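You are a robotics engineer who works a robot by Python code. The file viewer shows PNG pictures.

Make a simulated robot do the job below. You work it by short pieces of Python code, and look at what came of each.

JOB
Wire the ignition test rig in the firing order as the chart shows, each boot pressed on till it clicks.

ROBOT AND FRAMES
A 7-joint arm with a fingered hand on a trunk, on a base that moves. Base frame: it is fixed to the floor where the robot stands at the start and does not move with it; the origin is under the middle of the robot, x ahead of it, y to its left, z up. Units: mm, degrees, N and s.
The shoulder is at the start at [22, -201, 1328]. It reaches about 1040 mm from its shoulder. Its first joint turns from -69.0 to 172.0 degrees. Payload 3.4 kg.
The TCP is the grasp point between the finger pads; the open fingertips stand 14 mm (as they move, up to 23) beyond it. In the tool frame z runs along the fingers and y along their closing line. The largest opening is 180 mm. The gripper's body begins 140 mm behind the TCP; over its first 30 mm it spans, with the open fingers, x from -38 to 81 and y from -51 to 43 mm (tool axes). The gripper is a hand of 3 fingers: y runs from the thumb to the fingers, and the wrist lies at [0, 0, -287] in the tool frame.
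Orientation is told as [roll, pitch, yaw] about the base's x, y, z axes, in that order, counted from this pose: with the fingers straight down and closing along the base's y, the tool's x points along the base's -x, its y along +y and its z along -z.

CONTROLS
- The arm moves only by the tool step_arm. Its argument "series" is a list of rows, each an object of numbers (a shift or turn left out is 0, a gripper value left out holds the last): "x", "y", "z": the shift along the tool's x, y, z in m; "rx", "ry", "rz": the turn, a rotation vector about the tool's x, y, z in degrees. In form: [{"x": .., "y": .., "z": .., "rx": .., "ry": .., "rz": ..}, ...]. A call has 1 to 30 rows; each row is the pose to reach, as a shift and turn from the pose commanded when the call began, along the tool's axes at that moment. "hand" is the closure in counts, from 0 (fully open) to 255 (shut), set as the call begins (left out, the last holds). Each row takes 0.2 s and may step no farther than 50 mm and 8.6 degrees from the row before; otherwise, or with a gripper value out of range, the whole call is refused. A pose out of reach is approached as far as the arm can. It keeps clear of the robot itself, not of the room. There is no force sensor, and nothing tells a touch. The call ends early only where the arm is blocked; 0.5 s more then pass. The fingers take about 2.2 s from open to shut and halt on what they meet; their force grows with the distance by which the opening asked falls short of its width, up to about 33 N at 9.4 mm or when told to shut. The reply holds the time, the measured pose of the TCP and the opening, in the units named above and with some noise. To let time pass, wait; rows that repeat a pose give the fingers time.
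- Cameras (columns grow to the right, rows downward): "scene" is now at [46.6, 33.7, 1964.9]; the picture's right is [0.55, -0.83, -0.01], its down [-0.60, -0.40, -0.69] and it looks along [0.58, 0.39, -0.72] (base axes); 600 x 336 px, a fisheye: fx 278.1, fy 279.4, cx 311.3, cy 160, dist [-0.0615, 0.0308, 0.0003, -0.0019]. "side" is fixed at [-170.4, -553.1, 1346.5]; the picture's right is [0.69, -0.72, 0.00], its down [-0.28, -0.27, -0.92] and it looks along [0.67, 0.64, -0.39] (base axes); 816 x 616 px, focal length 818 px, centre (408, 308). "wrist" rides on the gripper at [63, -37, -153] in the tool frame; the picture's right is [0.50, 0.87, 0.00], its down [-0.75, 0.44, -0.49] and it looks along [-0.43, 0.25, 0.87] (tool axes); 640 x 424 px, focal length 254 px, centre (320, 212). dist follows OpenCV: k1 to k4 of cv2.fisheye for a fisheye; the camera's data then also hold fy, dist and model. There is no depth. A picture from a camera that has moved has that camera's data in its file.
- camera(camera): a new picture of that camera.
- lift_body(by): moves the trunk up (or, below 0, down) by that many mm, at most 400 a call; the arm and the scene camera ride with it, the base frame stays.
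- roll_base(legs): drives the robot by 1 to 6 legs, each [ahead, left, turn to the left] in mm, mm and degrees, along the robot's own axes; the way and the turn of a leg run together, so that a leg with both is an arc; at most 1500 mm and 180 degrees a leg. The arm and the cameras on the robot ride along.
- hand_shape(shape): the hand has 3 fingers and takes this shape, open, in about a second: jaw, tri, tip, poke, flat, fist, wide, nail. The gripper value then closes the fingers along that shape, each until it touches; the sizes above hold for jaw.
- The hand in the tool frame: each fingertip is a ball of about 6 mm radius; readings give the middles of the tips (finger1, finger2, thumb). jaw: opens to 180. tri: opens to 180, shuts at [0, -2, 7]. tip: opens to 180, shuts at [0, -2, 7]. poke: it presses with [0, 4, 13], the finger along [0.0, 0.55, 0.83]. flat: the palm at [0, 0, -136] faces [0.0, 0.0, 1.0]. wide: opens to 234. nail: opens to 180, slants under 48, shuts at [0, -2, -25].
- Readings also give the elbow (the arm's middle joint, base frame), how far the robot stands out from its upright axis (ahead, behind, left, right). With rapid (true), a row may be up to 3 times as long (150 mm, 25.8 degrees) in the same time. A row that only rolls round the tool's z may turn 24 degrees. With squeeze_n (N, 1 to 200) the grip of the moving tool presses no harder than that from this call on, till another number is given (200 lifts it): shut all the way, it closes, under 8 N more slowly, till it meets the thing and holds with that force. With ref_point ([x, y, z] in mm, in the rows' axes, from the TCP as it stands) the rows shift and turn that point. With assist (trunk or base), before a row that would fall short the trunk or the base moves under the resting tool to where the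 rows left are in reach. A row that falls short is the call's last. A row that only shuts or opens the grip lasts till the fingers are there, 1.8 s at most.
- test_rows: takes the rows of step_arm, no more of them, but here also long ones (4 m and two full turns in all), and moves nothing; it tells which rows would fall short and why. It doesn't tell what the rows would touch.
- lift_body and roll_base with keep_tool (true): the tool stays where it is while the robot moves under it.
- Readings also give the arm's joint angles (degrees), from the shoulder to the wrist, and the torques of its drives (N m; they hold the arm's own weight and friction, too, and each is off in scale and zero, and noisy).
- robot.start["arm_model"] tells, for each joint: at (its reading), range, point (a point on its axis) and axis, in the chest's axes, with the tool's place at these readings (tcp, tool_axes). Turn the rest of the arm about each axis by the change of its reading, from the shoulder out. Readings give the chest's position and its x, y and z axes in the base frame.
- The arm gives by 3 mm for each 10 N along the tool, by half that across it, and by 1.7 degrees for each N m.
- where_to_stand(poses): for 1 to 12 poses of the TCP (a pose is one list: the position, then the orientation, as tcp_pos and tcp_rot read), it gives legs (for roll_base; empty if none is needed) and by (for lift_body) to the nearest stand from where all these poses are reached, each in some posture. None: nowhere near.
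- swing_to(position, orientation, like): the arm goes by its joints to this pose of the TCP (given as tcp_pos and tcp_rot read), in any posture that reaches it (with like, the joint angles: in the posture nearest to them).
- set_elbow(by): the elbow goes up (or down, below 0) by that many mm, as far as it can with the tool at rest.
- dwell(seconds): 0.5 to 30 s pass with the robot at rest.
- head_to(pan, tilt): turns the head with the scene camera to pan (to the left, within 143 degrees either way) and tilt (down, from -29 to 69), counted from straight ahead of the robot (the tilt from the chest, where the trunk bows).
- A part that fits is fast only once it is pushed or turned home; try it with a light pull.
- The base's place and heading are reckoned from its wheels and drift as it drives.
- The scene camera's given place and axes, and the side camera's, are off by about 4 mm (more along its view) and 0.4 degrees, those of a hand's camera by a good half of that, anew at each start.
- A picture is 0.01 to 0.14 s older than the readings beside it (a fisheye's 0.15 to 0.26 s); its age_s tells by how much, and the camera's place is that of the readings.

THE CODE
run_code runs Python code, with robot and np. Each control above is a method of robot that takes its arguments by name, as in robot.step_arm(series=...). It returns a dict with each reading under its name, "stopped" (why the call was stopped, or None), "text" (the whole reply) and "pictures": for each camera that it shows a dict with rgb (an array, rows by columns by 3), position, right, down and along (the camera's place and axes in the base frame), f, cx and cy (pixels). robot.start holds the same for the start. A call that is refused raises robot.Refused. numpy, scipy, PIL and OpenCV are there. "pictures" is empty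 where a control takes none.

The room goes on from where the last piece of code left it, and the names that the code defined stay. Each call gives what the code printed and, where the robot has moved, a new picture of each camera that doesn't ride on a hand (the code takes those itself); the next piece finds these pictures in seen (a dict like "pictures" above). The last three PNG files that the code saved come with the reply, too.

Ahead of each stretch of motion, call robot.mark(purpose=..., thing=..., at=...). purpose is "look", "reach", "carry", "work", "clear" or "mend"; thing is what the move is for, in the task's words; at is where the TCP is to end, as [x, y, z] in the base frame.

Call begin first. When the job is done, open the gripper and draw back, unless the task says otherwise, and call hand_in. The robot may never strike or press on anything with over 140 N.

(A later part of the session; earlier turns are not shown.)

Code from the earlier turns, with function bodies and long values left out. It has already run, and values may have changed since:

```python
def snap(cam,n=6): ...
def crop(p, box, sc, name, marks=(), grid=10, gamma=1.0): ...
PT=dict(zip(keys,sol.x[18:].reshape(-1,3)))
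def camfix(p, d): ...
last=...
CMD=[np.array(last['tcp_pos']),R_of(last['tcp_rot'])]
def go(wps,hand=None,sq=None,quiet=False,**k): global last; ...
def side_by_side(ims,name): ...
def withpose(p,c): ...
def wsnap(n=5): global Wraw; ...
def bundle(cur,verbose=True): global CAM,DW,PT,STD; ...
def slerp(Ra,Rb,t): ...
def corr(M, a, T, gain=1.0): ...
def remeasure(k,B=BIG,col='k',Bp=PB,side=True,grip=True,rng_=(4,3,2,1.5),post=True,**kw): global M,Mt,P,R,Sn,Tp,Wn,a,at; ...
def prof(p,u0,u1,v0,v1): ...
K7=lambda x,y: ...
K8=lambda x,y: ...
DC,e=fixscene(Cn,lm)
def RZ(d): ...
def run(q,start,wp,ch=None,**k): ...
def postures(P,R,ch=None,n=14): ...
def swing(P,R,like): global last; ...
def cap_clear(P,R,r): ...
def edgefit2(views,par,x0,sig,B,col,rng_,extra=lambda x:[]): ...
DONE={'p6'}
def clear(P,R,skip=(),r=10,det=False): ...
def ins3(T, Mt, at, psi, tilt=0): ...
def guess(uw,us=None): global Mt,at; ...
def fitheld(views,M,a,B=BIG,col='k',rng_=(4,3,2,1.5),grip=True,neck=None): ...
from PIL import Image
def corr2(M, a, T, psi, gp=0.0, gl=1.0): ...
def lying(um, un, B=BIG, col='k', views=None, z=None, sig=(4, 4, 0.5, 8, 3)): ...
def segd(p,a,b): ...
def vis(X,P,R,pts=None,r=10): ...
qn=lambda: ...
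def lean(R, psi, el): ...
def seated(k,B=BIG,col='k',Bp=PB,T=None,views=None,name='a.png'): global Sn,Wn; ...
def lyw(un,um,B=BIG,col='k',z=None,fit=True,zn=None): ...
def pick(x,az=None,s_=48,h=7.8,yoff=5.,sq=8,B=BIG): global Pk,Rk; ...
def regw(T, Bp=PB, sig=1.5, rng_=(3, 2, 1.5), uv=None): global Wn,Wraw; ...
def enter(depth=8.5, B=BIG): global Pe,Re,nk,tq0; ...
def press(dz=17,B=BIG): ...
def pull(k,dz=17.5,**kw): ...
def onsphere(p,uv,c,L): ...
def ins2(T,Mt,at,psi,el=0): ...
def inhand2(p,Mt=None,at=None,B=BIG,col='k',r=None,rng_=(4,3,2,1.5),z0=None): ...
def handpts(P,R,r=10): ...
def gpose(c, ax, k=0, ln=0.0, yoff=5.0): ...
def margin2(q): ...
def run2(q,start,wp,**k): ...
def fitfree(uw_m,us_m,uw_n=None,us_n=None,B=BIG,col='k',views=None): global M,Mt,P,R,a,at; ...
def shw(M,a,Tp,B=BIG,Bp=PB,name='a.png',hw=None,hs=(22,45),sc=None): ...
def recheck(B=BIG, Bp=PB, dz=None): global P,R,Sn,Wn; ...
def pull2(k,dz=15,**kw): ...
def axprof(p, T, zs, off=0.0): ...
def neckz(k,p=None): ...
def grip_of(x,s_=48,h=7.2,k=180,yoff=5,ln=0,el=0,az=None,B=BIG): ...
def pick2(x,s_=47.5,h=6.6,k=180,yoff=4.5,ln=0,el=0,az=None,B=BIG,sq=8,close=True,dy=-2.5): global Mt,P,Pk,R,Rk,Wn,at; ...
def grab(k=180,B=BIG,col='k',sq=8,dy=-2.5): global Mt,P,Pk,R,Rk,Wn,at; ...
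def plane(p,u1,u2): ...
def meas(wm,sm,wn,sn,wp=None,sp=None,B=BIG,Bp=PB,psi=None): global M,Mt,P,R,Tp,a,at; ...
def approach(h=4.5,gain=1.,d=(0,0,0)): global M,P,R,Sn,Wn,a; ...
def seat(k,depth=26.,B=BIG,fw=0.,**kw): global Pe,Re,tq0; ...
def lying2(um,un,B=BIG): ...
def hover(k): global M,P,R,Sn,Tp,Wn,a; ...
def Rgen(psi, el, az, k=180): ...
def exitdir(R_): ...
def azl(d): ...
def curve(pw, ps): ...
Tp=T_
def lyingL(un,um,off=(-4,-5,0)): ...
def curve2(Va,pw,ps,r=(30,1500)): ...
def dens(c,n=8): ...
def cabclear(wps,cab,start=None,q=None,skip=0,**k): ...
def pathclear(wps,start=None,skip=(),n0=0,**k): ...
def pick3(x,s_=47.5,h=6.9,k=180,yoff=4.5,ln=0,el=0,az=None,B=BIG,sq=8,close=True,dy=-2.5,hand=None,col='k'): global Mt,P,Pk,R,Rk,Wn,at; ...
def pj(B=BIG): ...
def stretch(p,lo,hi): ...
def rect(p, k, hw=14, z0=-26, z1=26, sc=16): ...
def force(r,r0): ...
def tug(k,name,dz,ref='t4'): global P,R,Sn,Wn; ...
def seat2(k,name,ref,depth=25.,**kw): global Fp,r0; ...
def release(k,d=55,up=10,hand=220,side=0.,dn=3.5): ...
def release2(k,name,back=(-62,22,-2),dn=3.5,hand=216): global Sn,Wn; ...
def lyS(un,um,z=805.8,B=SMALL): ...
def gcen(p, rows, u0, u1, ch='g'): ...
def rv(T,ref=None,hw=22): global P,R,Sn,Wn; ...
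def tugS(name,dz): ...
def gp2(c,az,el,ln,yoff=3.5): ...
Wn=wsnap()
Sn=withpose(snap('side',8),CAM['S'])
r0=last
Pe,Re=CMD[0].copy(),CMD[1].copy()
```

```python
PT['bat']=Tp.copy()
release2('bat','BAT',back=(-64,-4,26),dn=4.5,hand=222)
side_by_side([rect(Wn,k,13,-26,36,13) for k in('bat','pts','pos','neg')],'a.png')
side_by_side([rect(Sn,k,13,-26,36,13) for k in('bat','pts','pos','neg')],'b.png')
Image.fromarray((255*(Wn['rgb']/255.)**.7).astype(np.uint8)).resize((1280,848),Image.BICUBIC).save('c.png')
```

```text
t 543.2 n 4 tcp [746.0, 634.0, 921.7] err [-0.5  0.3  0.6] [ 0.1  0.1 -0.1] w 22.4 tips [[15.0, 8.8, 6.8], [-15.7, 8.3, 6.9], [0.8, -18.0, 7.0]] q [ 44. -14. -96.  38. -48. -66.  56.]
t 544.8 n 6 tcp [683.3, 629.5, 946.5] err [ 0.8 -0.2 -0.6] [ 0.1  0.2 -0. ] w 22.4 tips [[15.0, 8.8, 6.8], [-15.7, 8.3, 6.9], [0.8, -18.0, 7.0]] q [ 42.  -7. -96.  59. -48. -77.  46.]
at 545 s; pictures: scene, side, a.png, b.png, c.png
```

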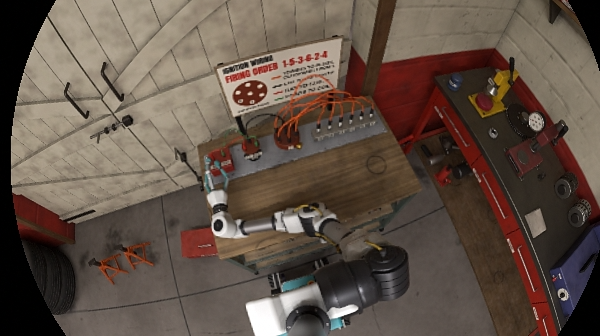

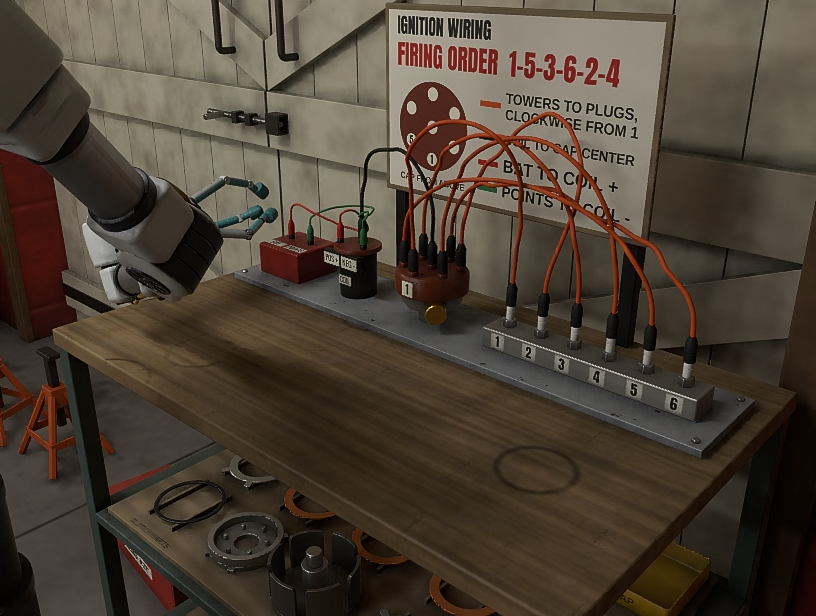

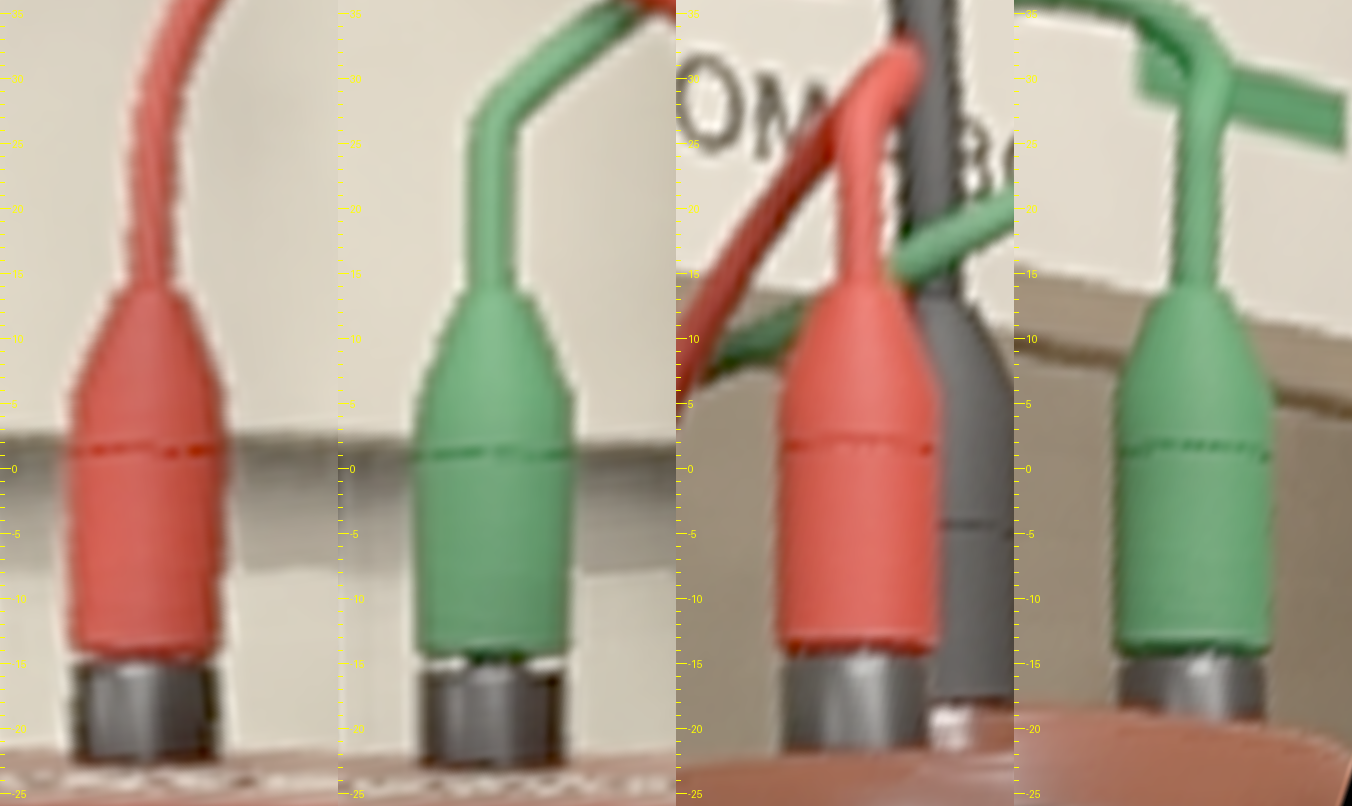

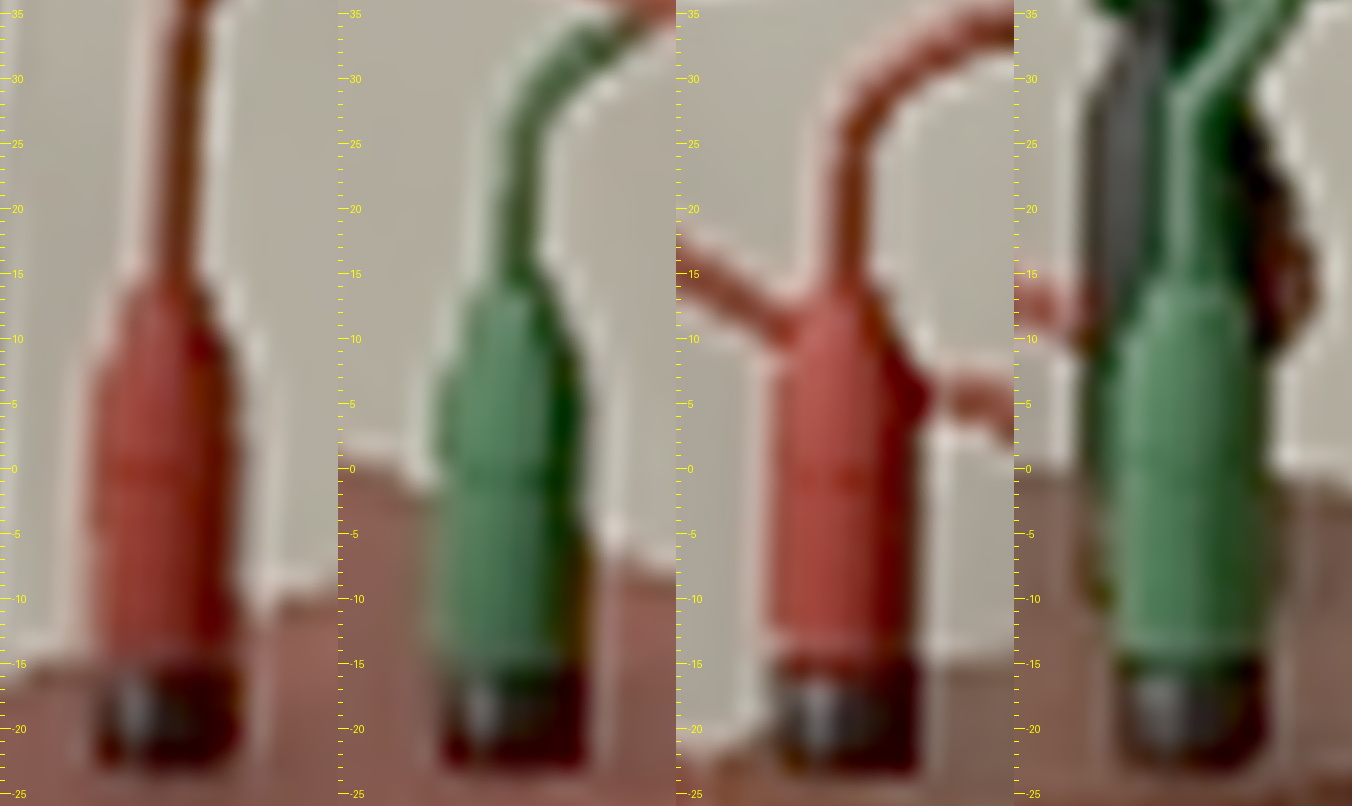

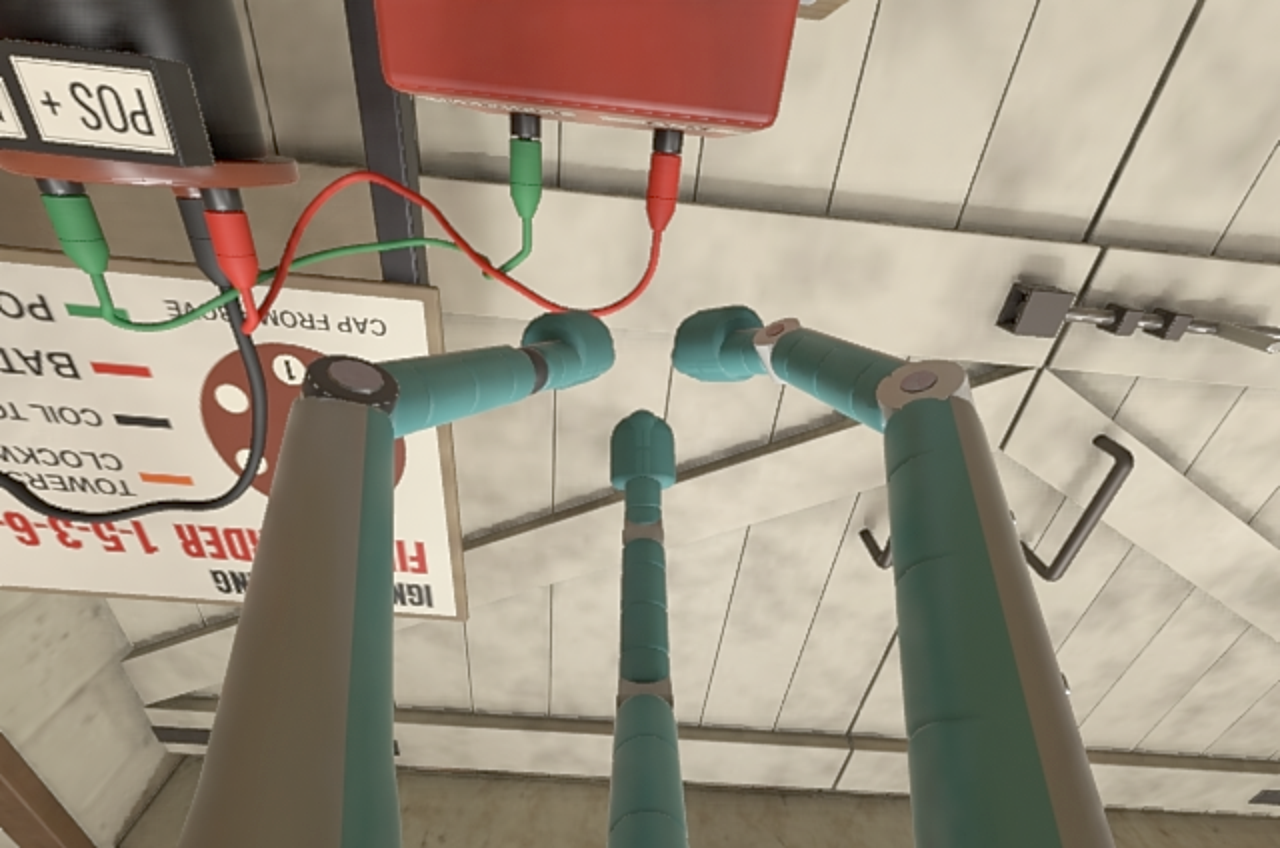

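```python
Pf=np.array([565,520,1030.]);Rf=lean(CMD[1],-22,12)
wf=[(CMD[0]+[-55,-30,35],slerp(CMD[1],Rf,.4)),(Pf,Rf)]
print(run2(qn(),None,wf,v=18,w=4)[:2],min(pathclear(wf,v=18,w=4),key=lambda a:a[1]))
robot.mark(purpose='clear',thing='ignition test rig',at=Pf.tolist())
go(wf,hand=0,v=18,w=4,nmin=11)
Wn=wsnap(8);Sn=withpose(snap('side',16),CAM['S']);Cn=camfix(snap('scene',12),DC)
Image.fromarray((255*(Wn['rgb']/255.)**.7).astype(np.uint8)).resize((1600,1060),Image.BICUBIC).save('a.png')
crop(Sn,[250,95,730,410],3.4,'b.png',gamma=.6,grid=0)
ks=['t1','t2','t3','t4','t5','t6','tc','ht','p1','p2','p3','p4','p5','p6'];print(list(PT),DONE)
side_by_side([rect(Sn,k,11,-30,36,5) for k in ks],'c.png')
print({k:neckz(k) for k in ks})
```

```text
(array([  34.8,   -4.2,  -85.9,   90.4,  -45.3, -112.3,   20.3]), {'mg': 3, 'mx': 4, 'err': 0.0, 'q6': 79, 'ez': 1015, 'tot': 115}) ('table', 60.8)
t 547.8 n 12 tcp [563.9, 520.0, 1030.7] err [-1.1  0.   0.7] [-0.1  0.2  0.1] w 178.8 tips [[83.4, 47.5, 7.3], [-84.4, 47.0, 7.0], [0.1, -96.2, 7.6]] q [  26.   -8.  -77.   88.  -56. -105.   14.]
['p1', 'p2', 'p3', 'p6', 't1', 't5', 't3', 't6', 't2', 't4', 'tc', 'screwFR', 'screwBR', 'plateFR', 'blk', 'blackR', 'screwFL', 'plateFL', 'boxTFR', 'boxBFR', 'pts', 'ht', 'spot1', 'spot2', 'knob', 'bR', 'cR', 'aR', 'dR', 'eR', 'fR', 'kR', 'gR', 'rR', 'kL', 'bL', 'aL', 'cL', 'dL', 'eL', 'fL', 'gL', 'rL', 'p4', 'p5', 'pos', 'neg', 'bat', 'spot3', 'spot4', 'spot5', 'spot6'] {'ht', 't6', 'neg', 'p3', 'bat', 't1', 'tc', 'pts', 'pos', 't5', 't4', 't2', 'p6', 't3', 'p2', 'p1', 'p4', 'p5'}
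{'t1': np.float64(22.3), 't2': np.float64(22.8), 't3': np.float64(22.6), 't4': np.float64(22.7), 't5': np.float64(22.2), 't6': np.float64(22.4), 'tc': np.float64(25.3), 'ht': np.float64(19.9), 'p1': np.float64(22.9), 'p2': np.float64(22.7), 'p3': np.float64(22.2), 'p4': np.float64(22.7), 'p5': np.float64(22.2), 'p6': np.float64(22.3)}
at 548 s; pictures: scene, side, a.png, b.png, c.png
```

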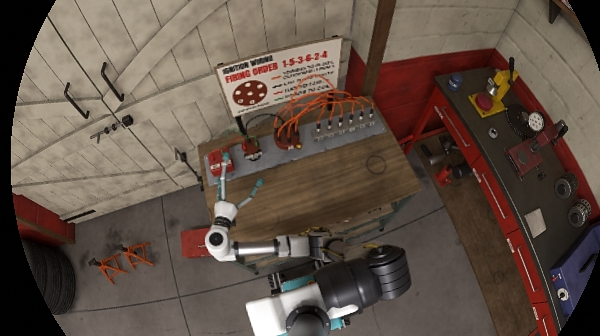

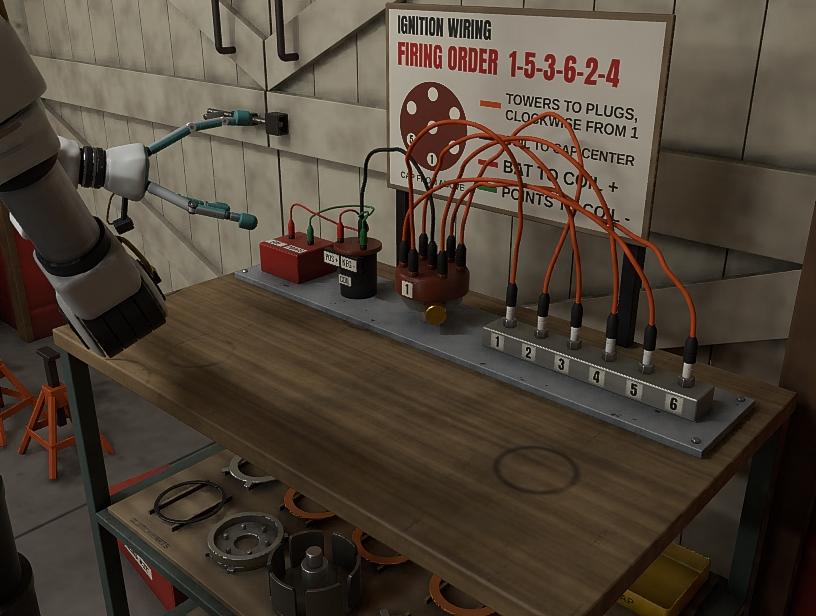

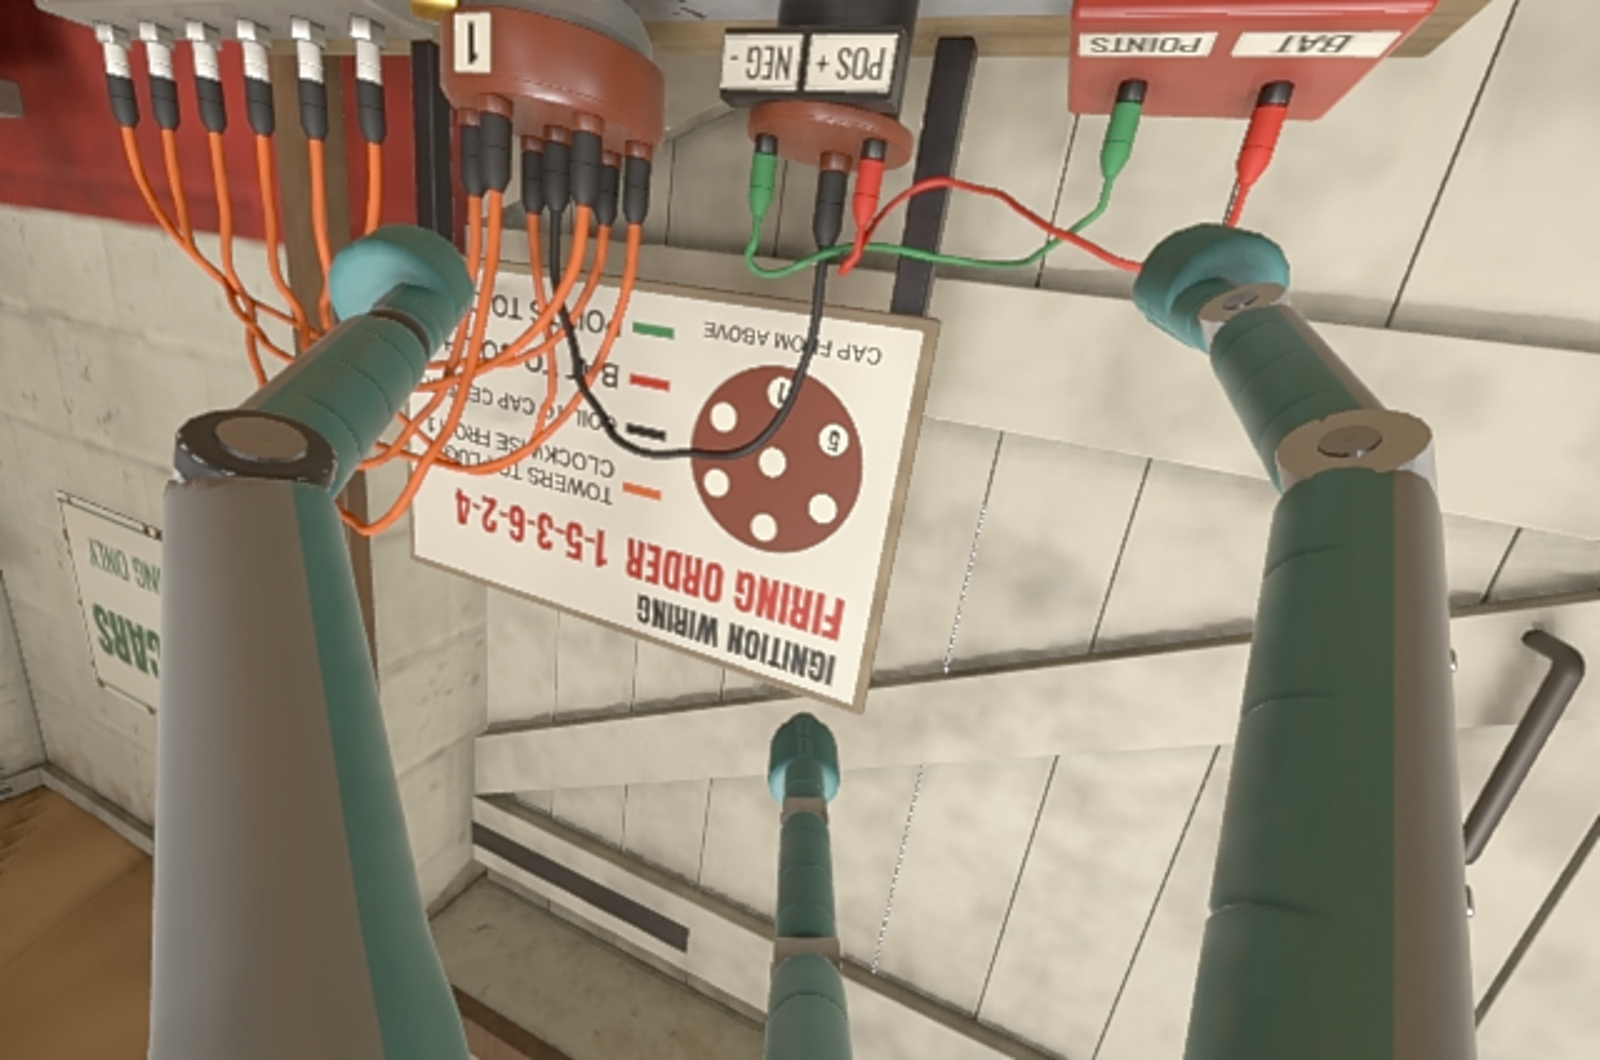

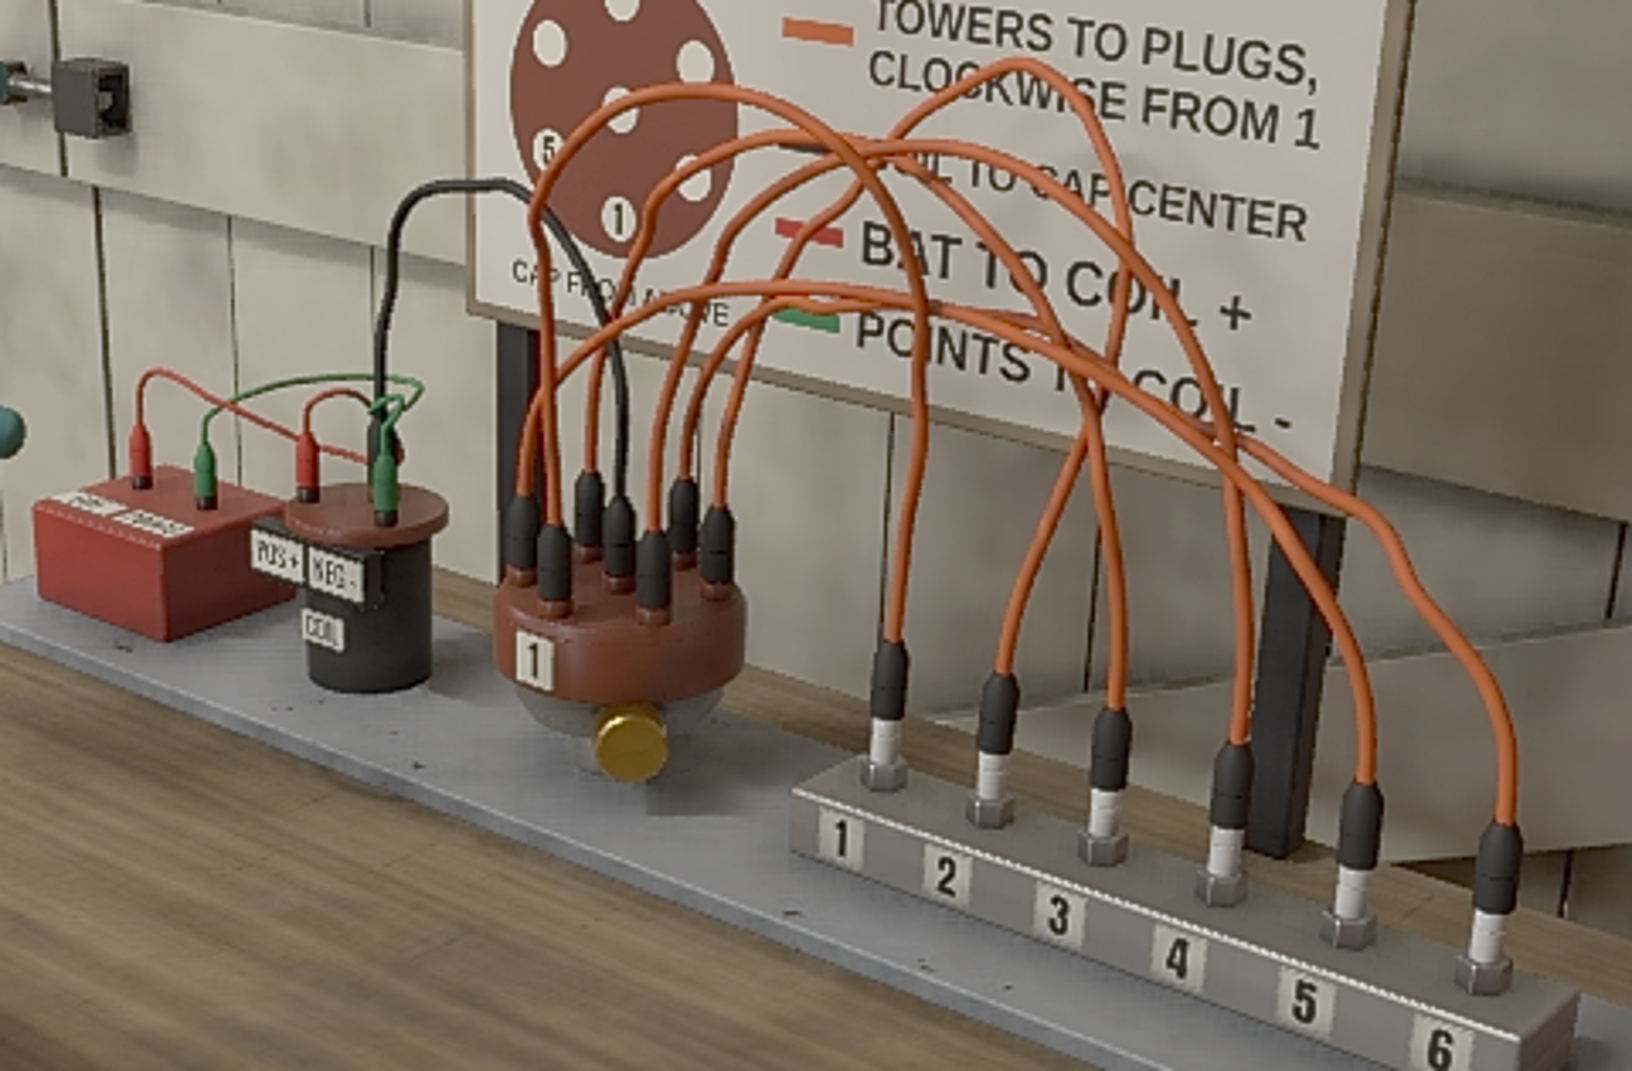

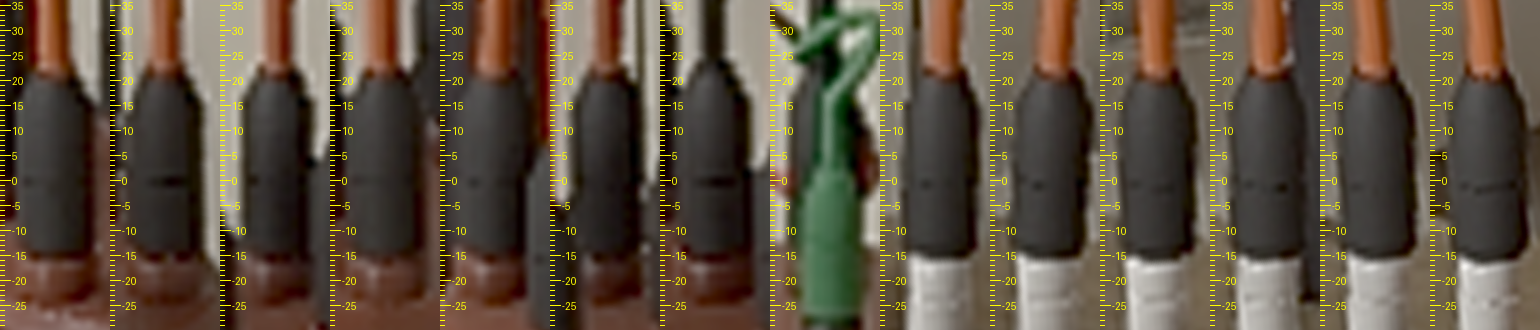

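```python
side_by_side([rect(Wn,k,13,-28,36,9) for k in('ht','tc','t5','t3','t1','neg','pos')],'a.png');print(last['gripper_width'],last['tcp_pos'])
```

```text
178.8 [563.9, 520.0, 1030.7]
at 548 s; pictures: a.png
```

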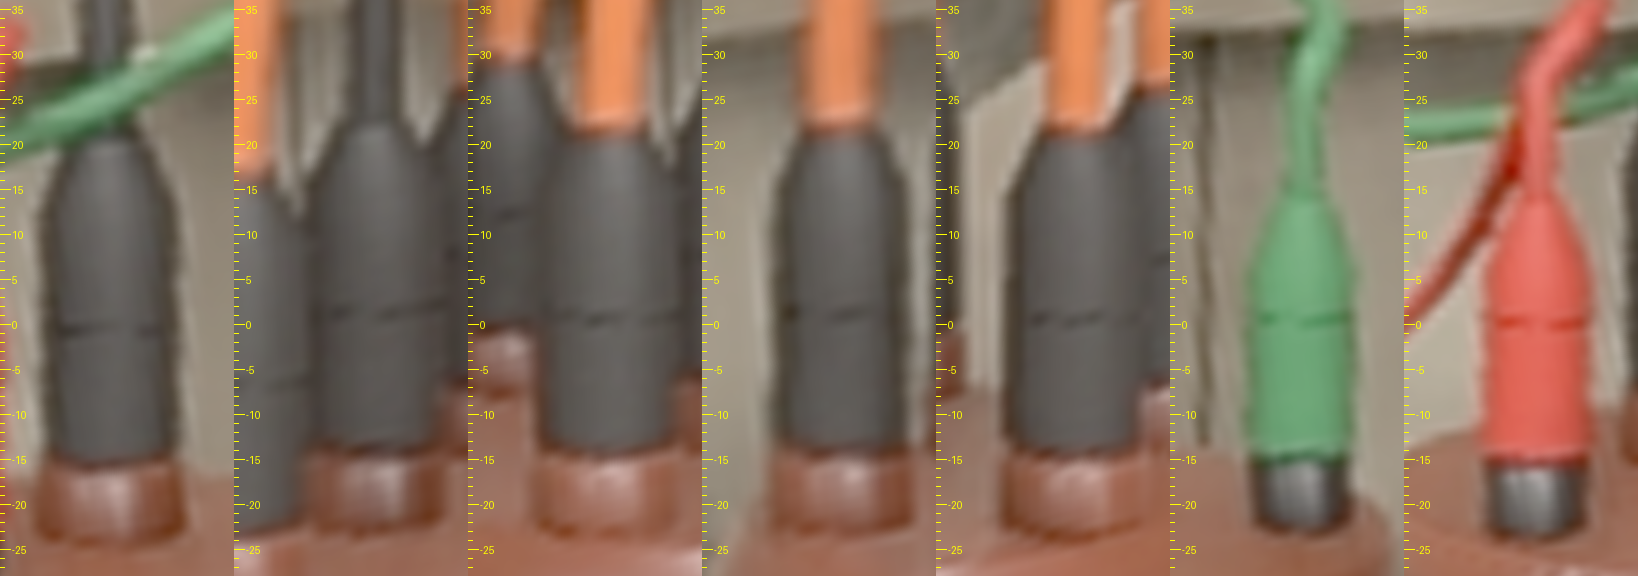

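Request:
hand_in()

```text
Handed in.
```

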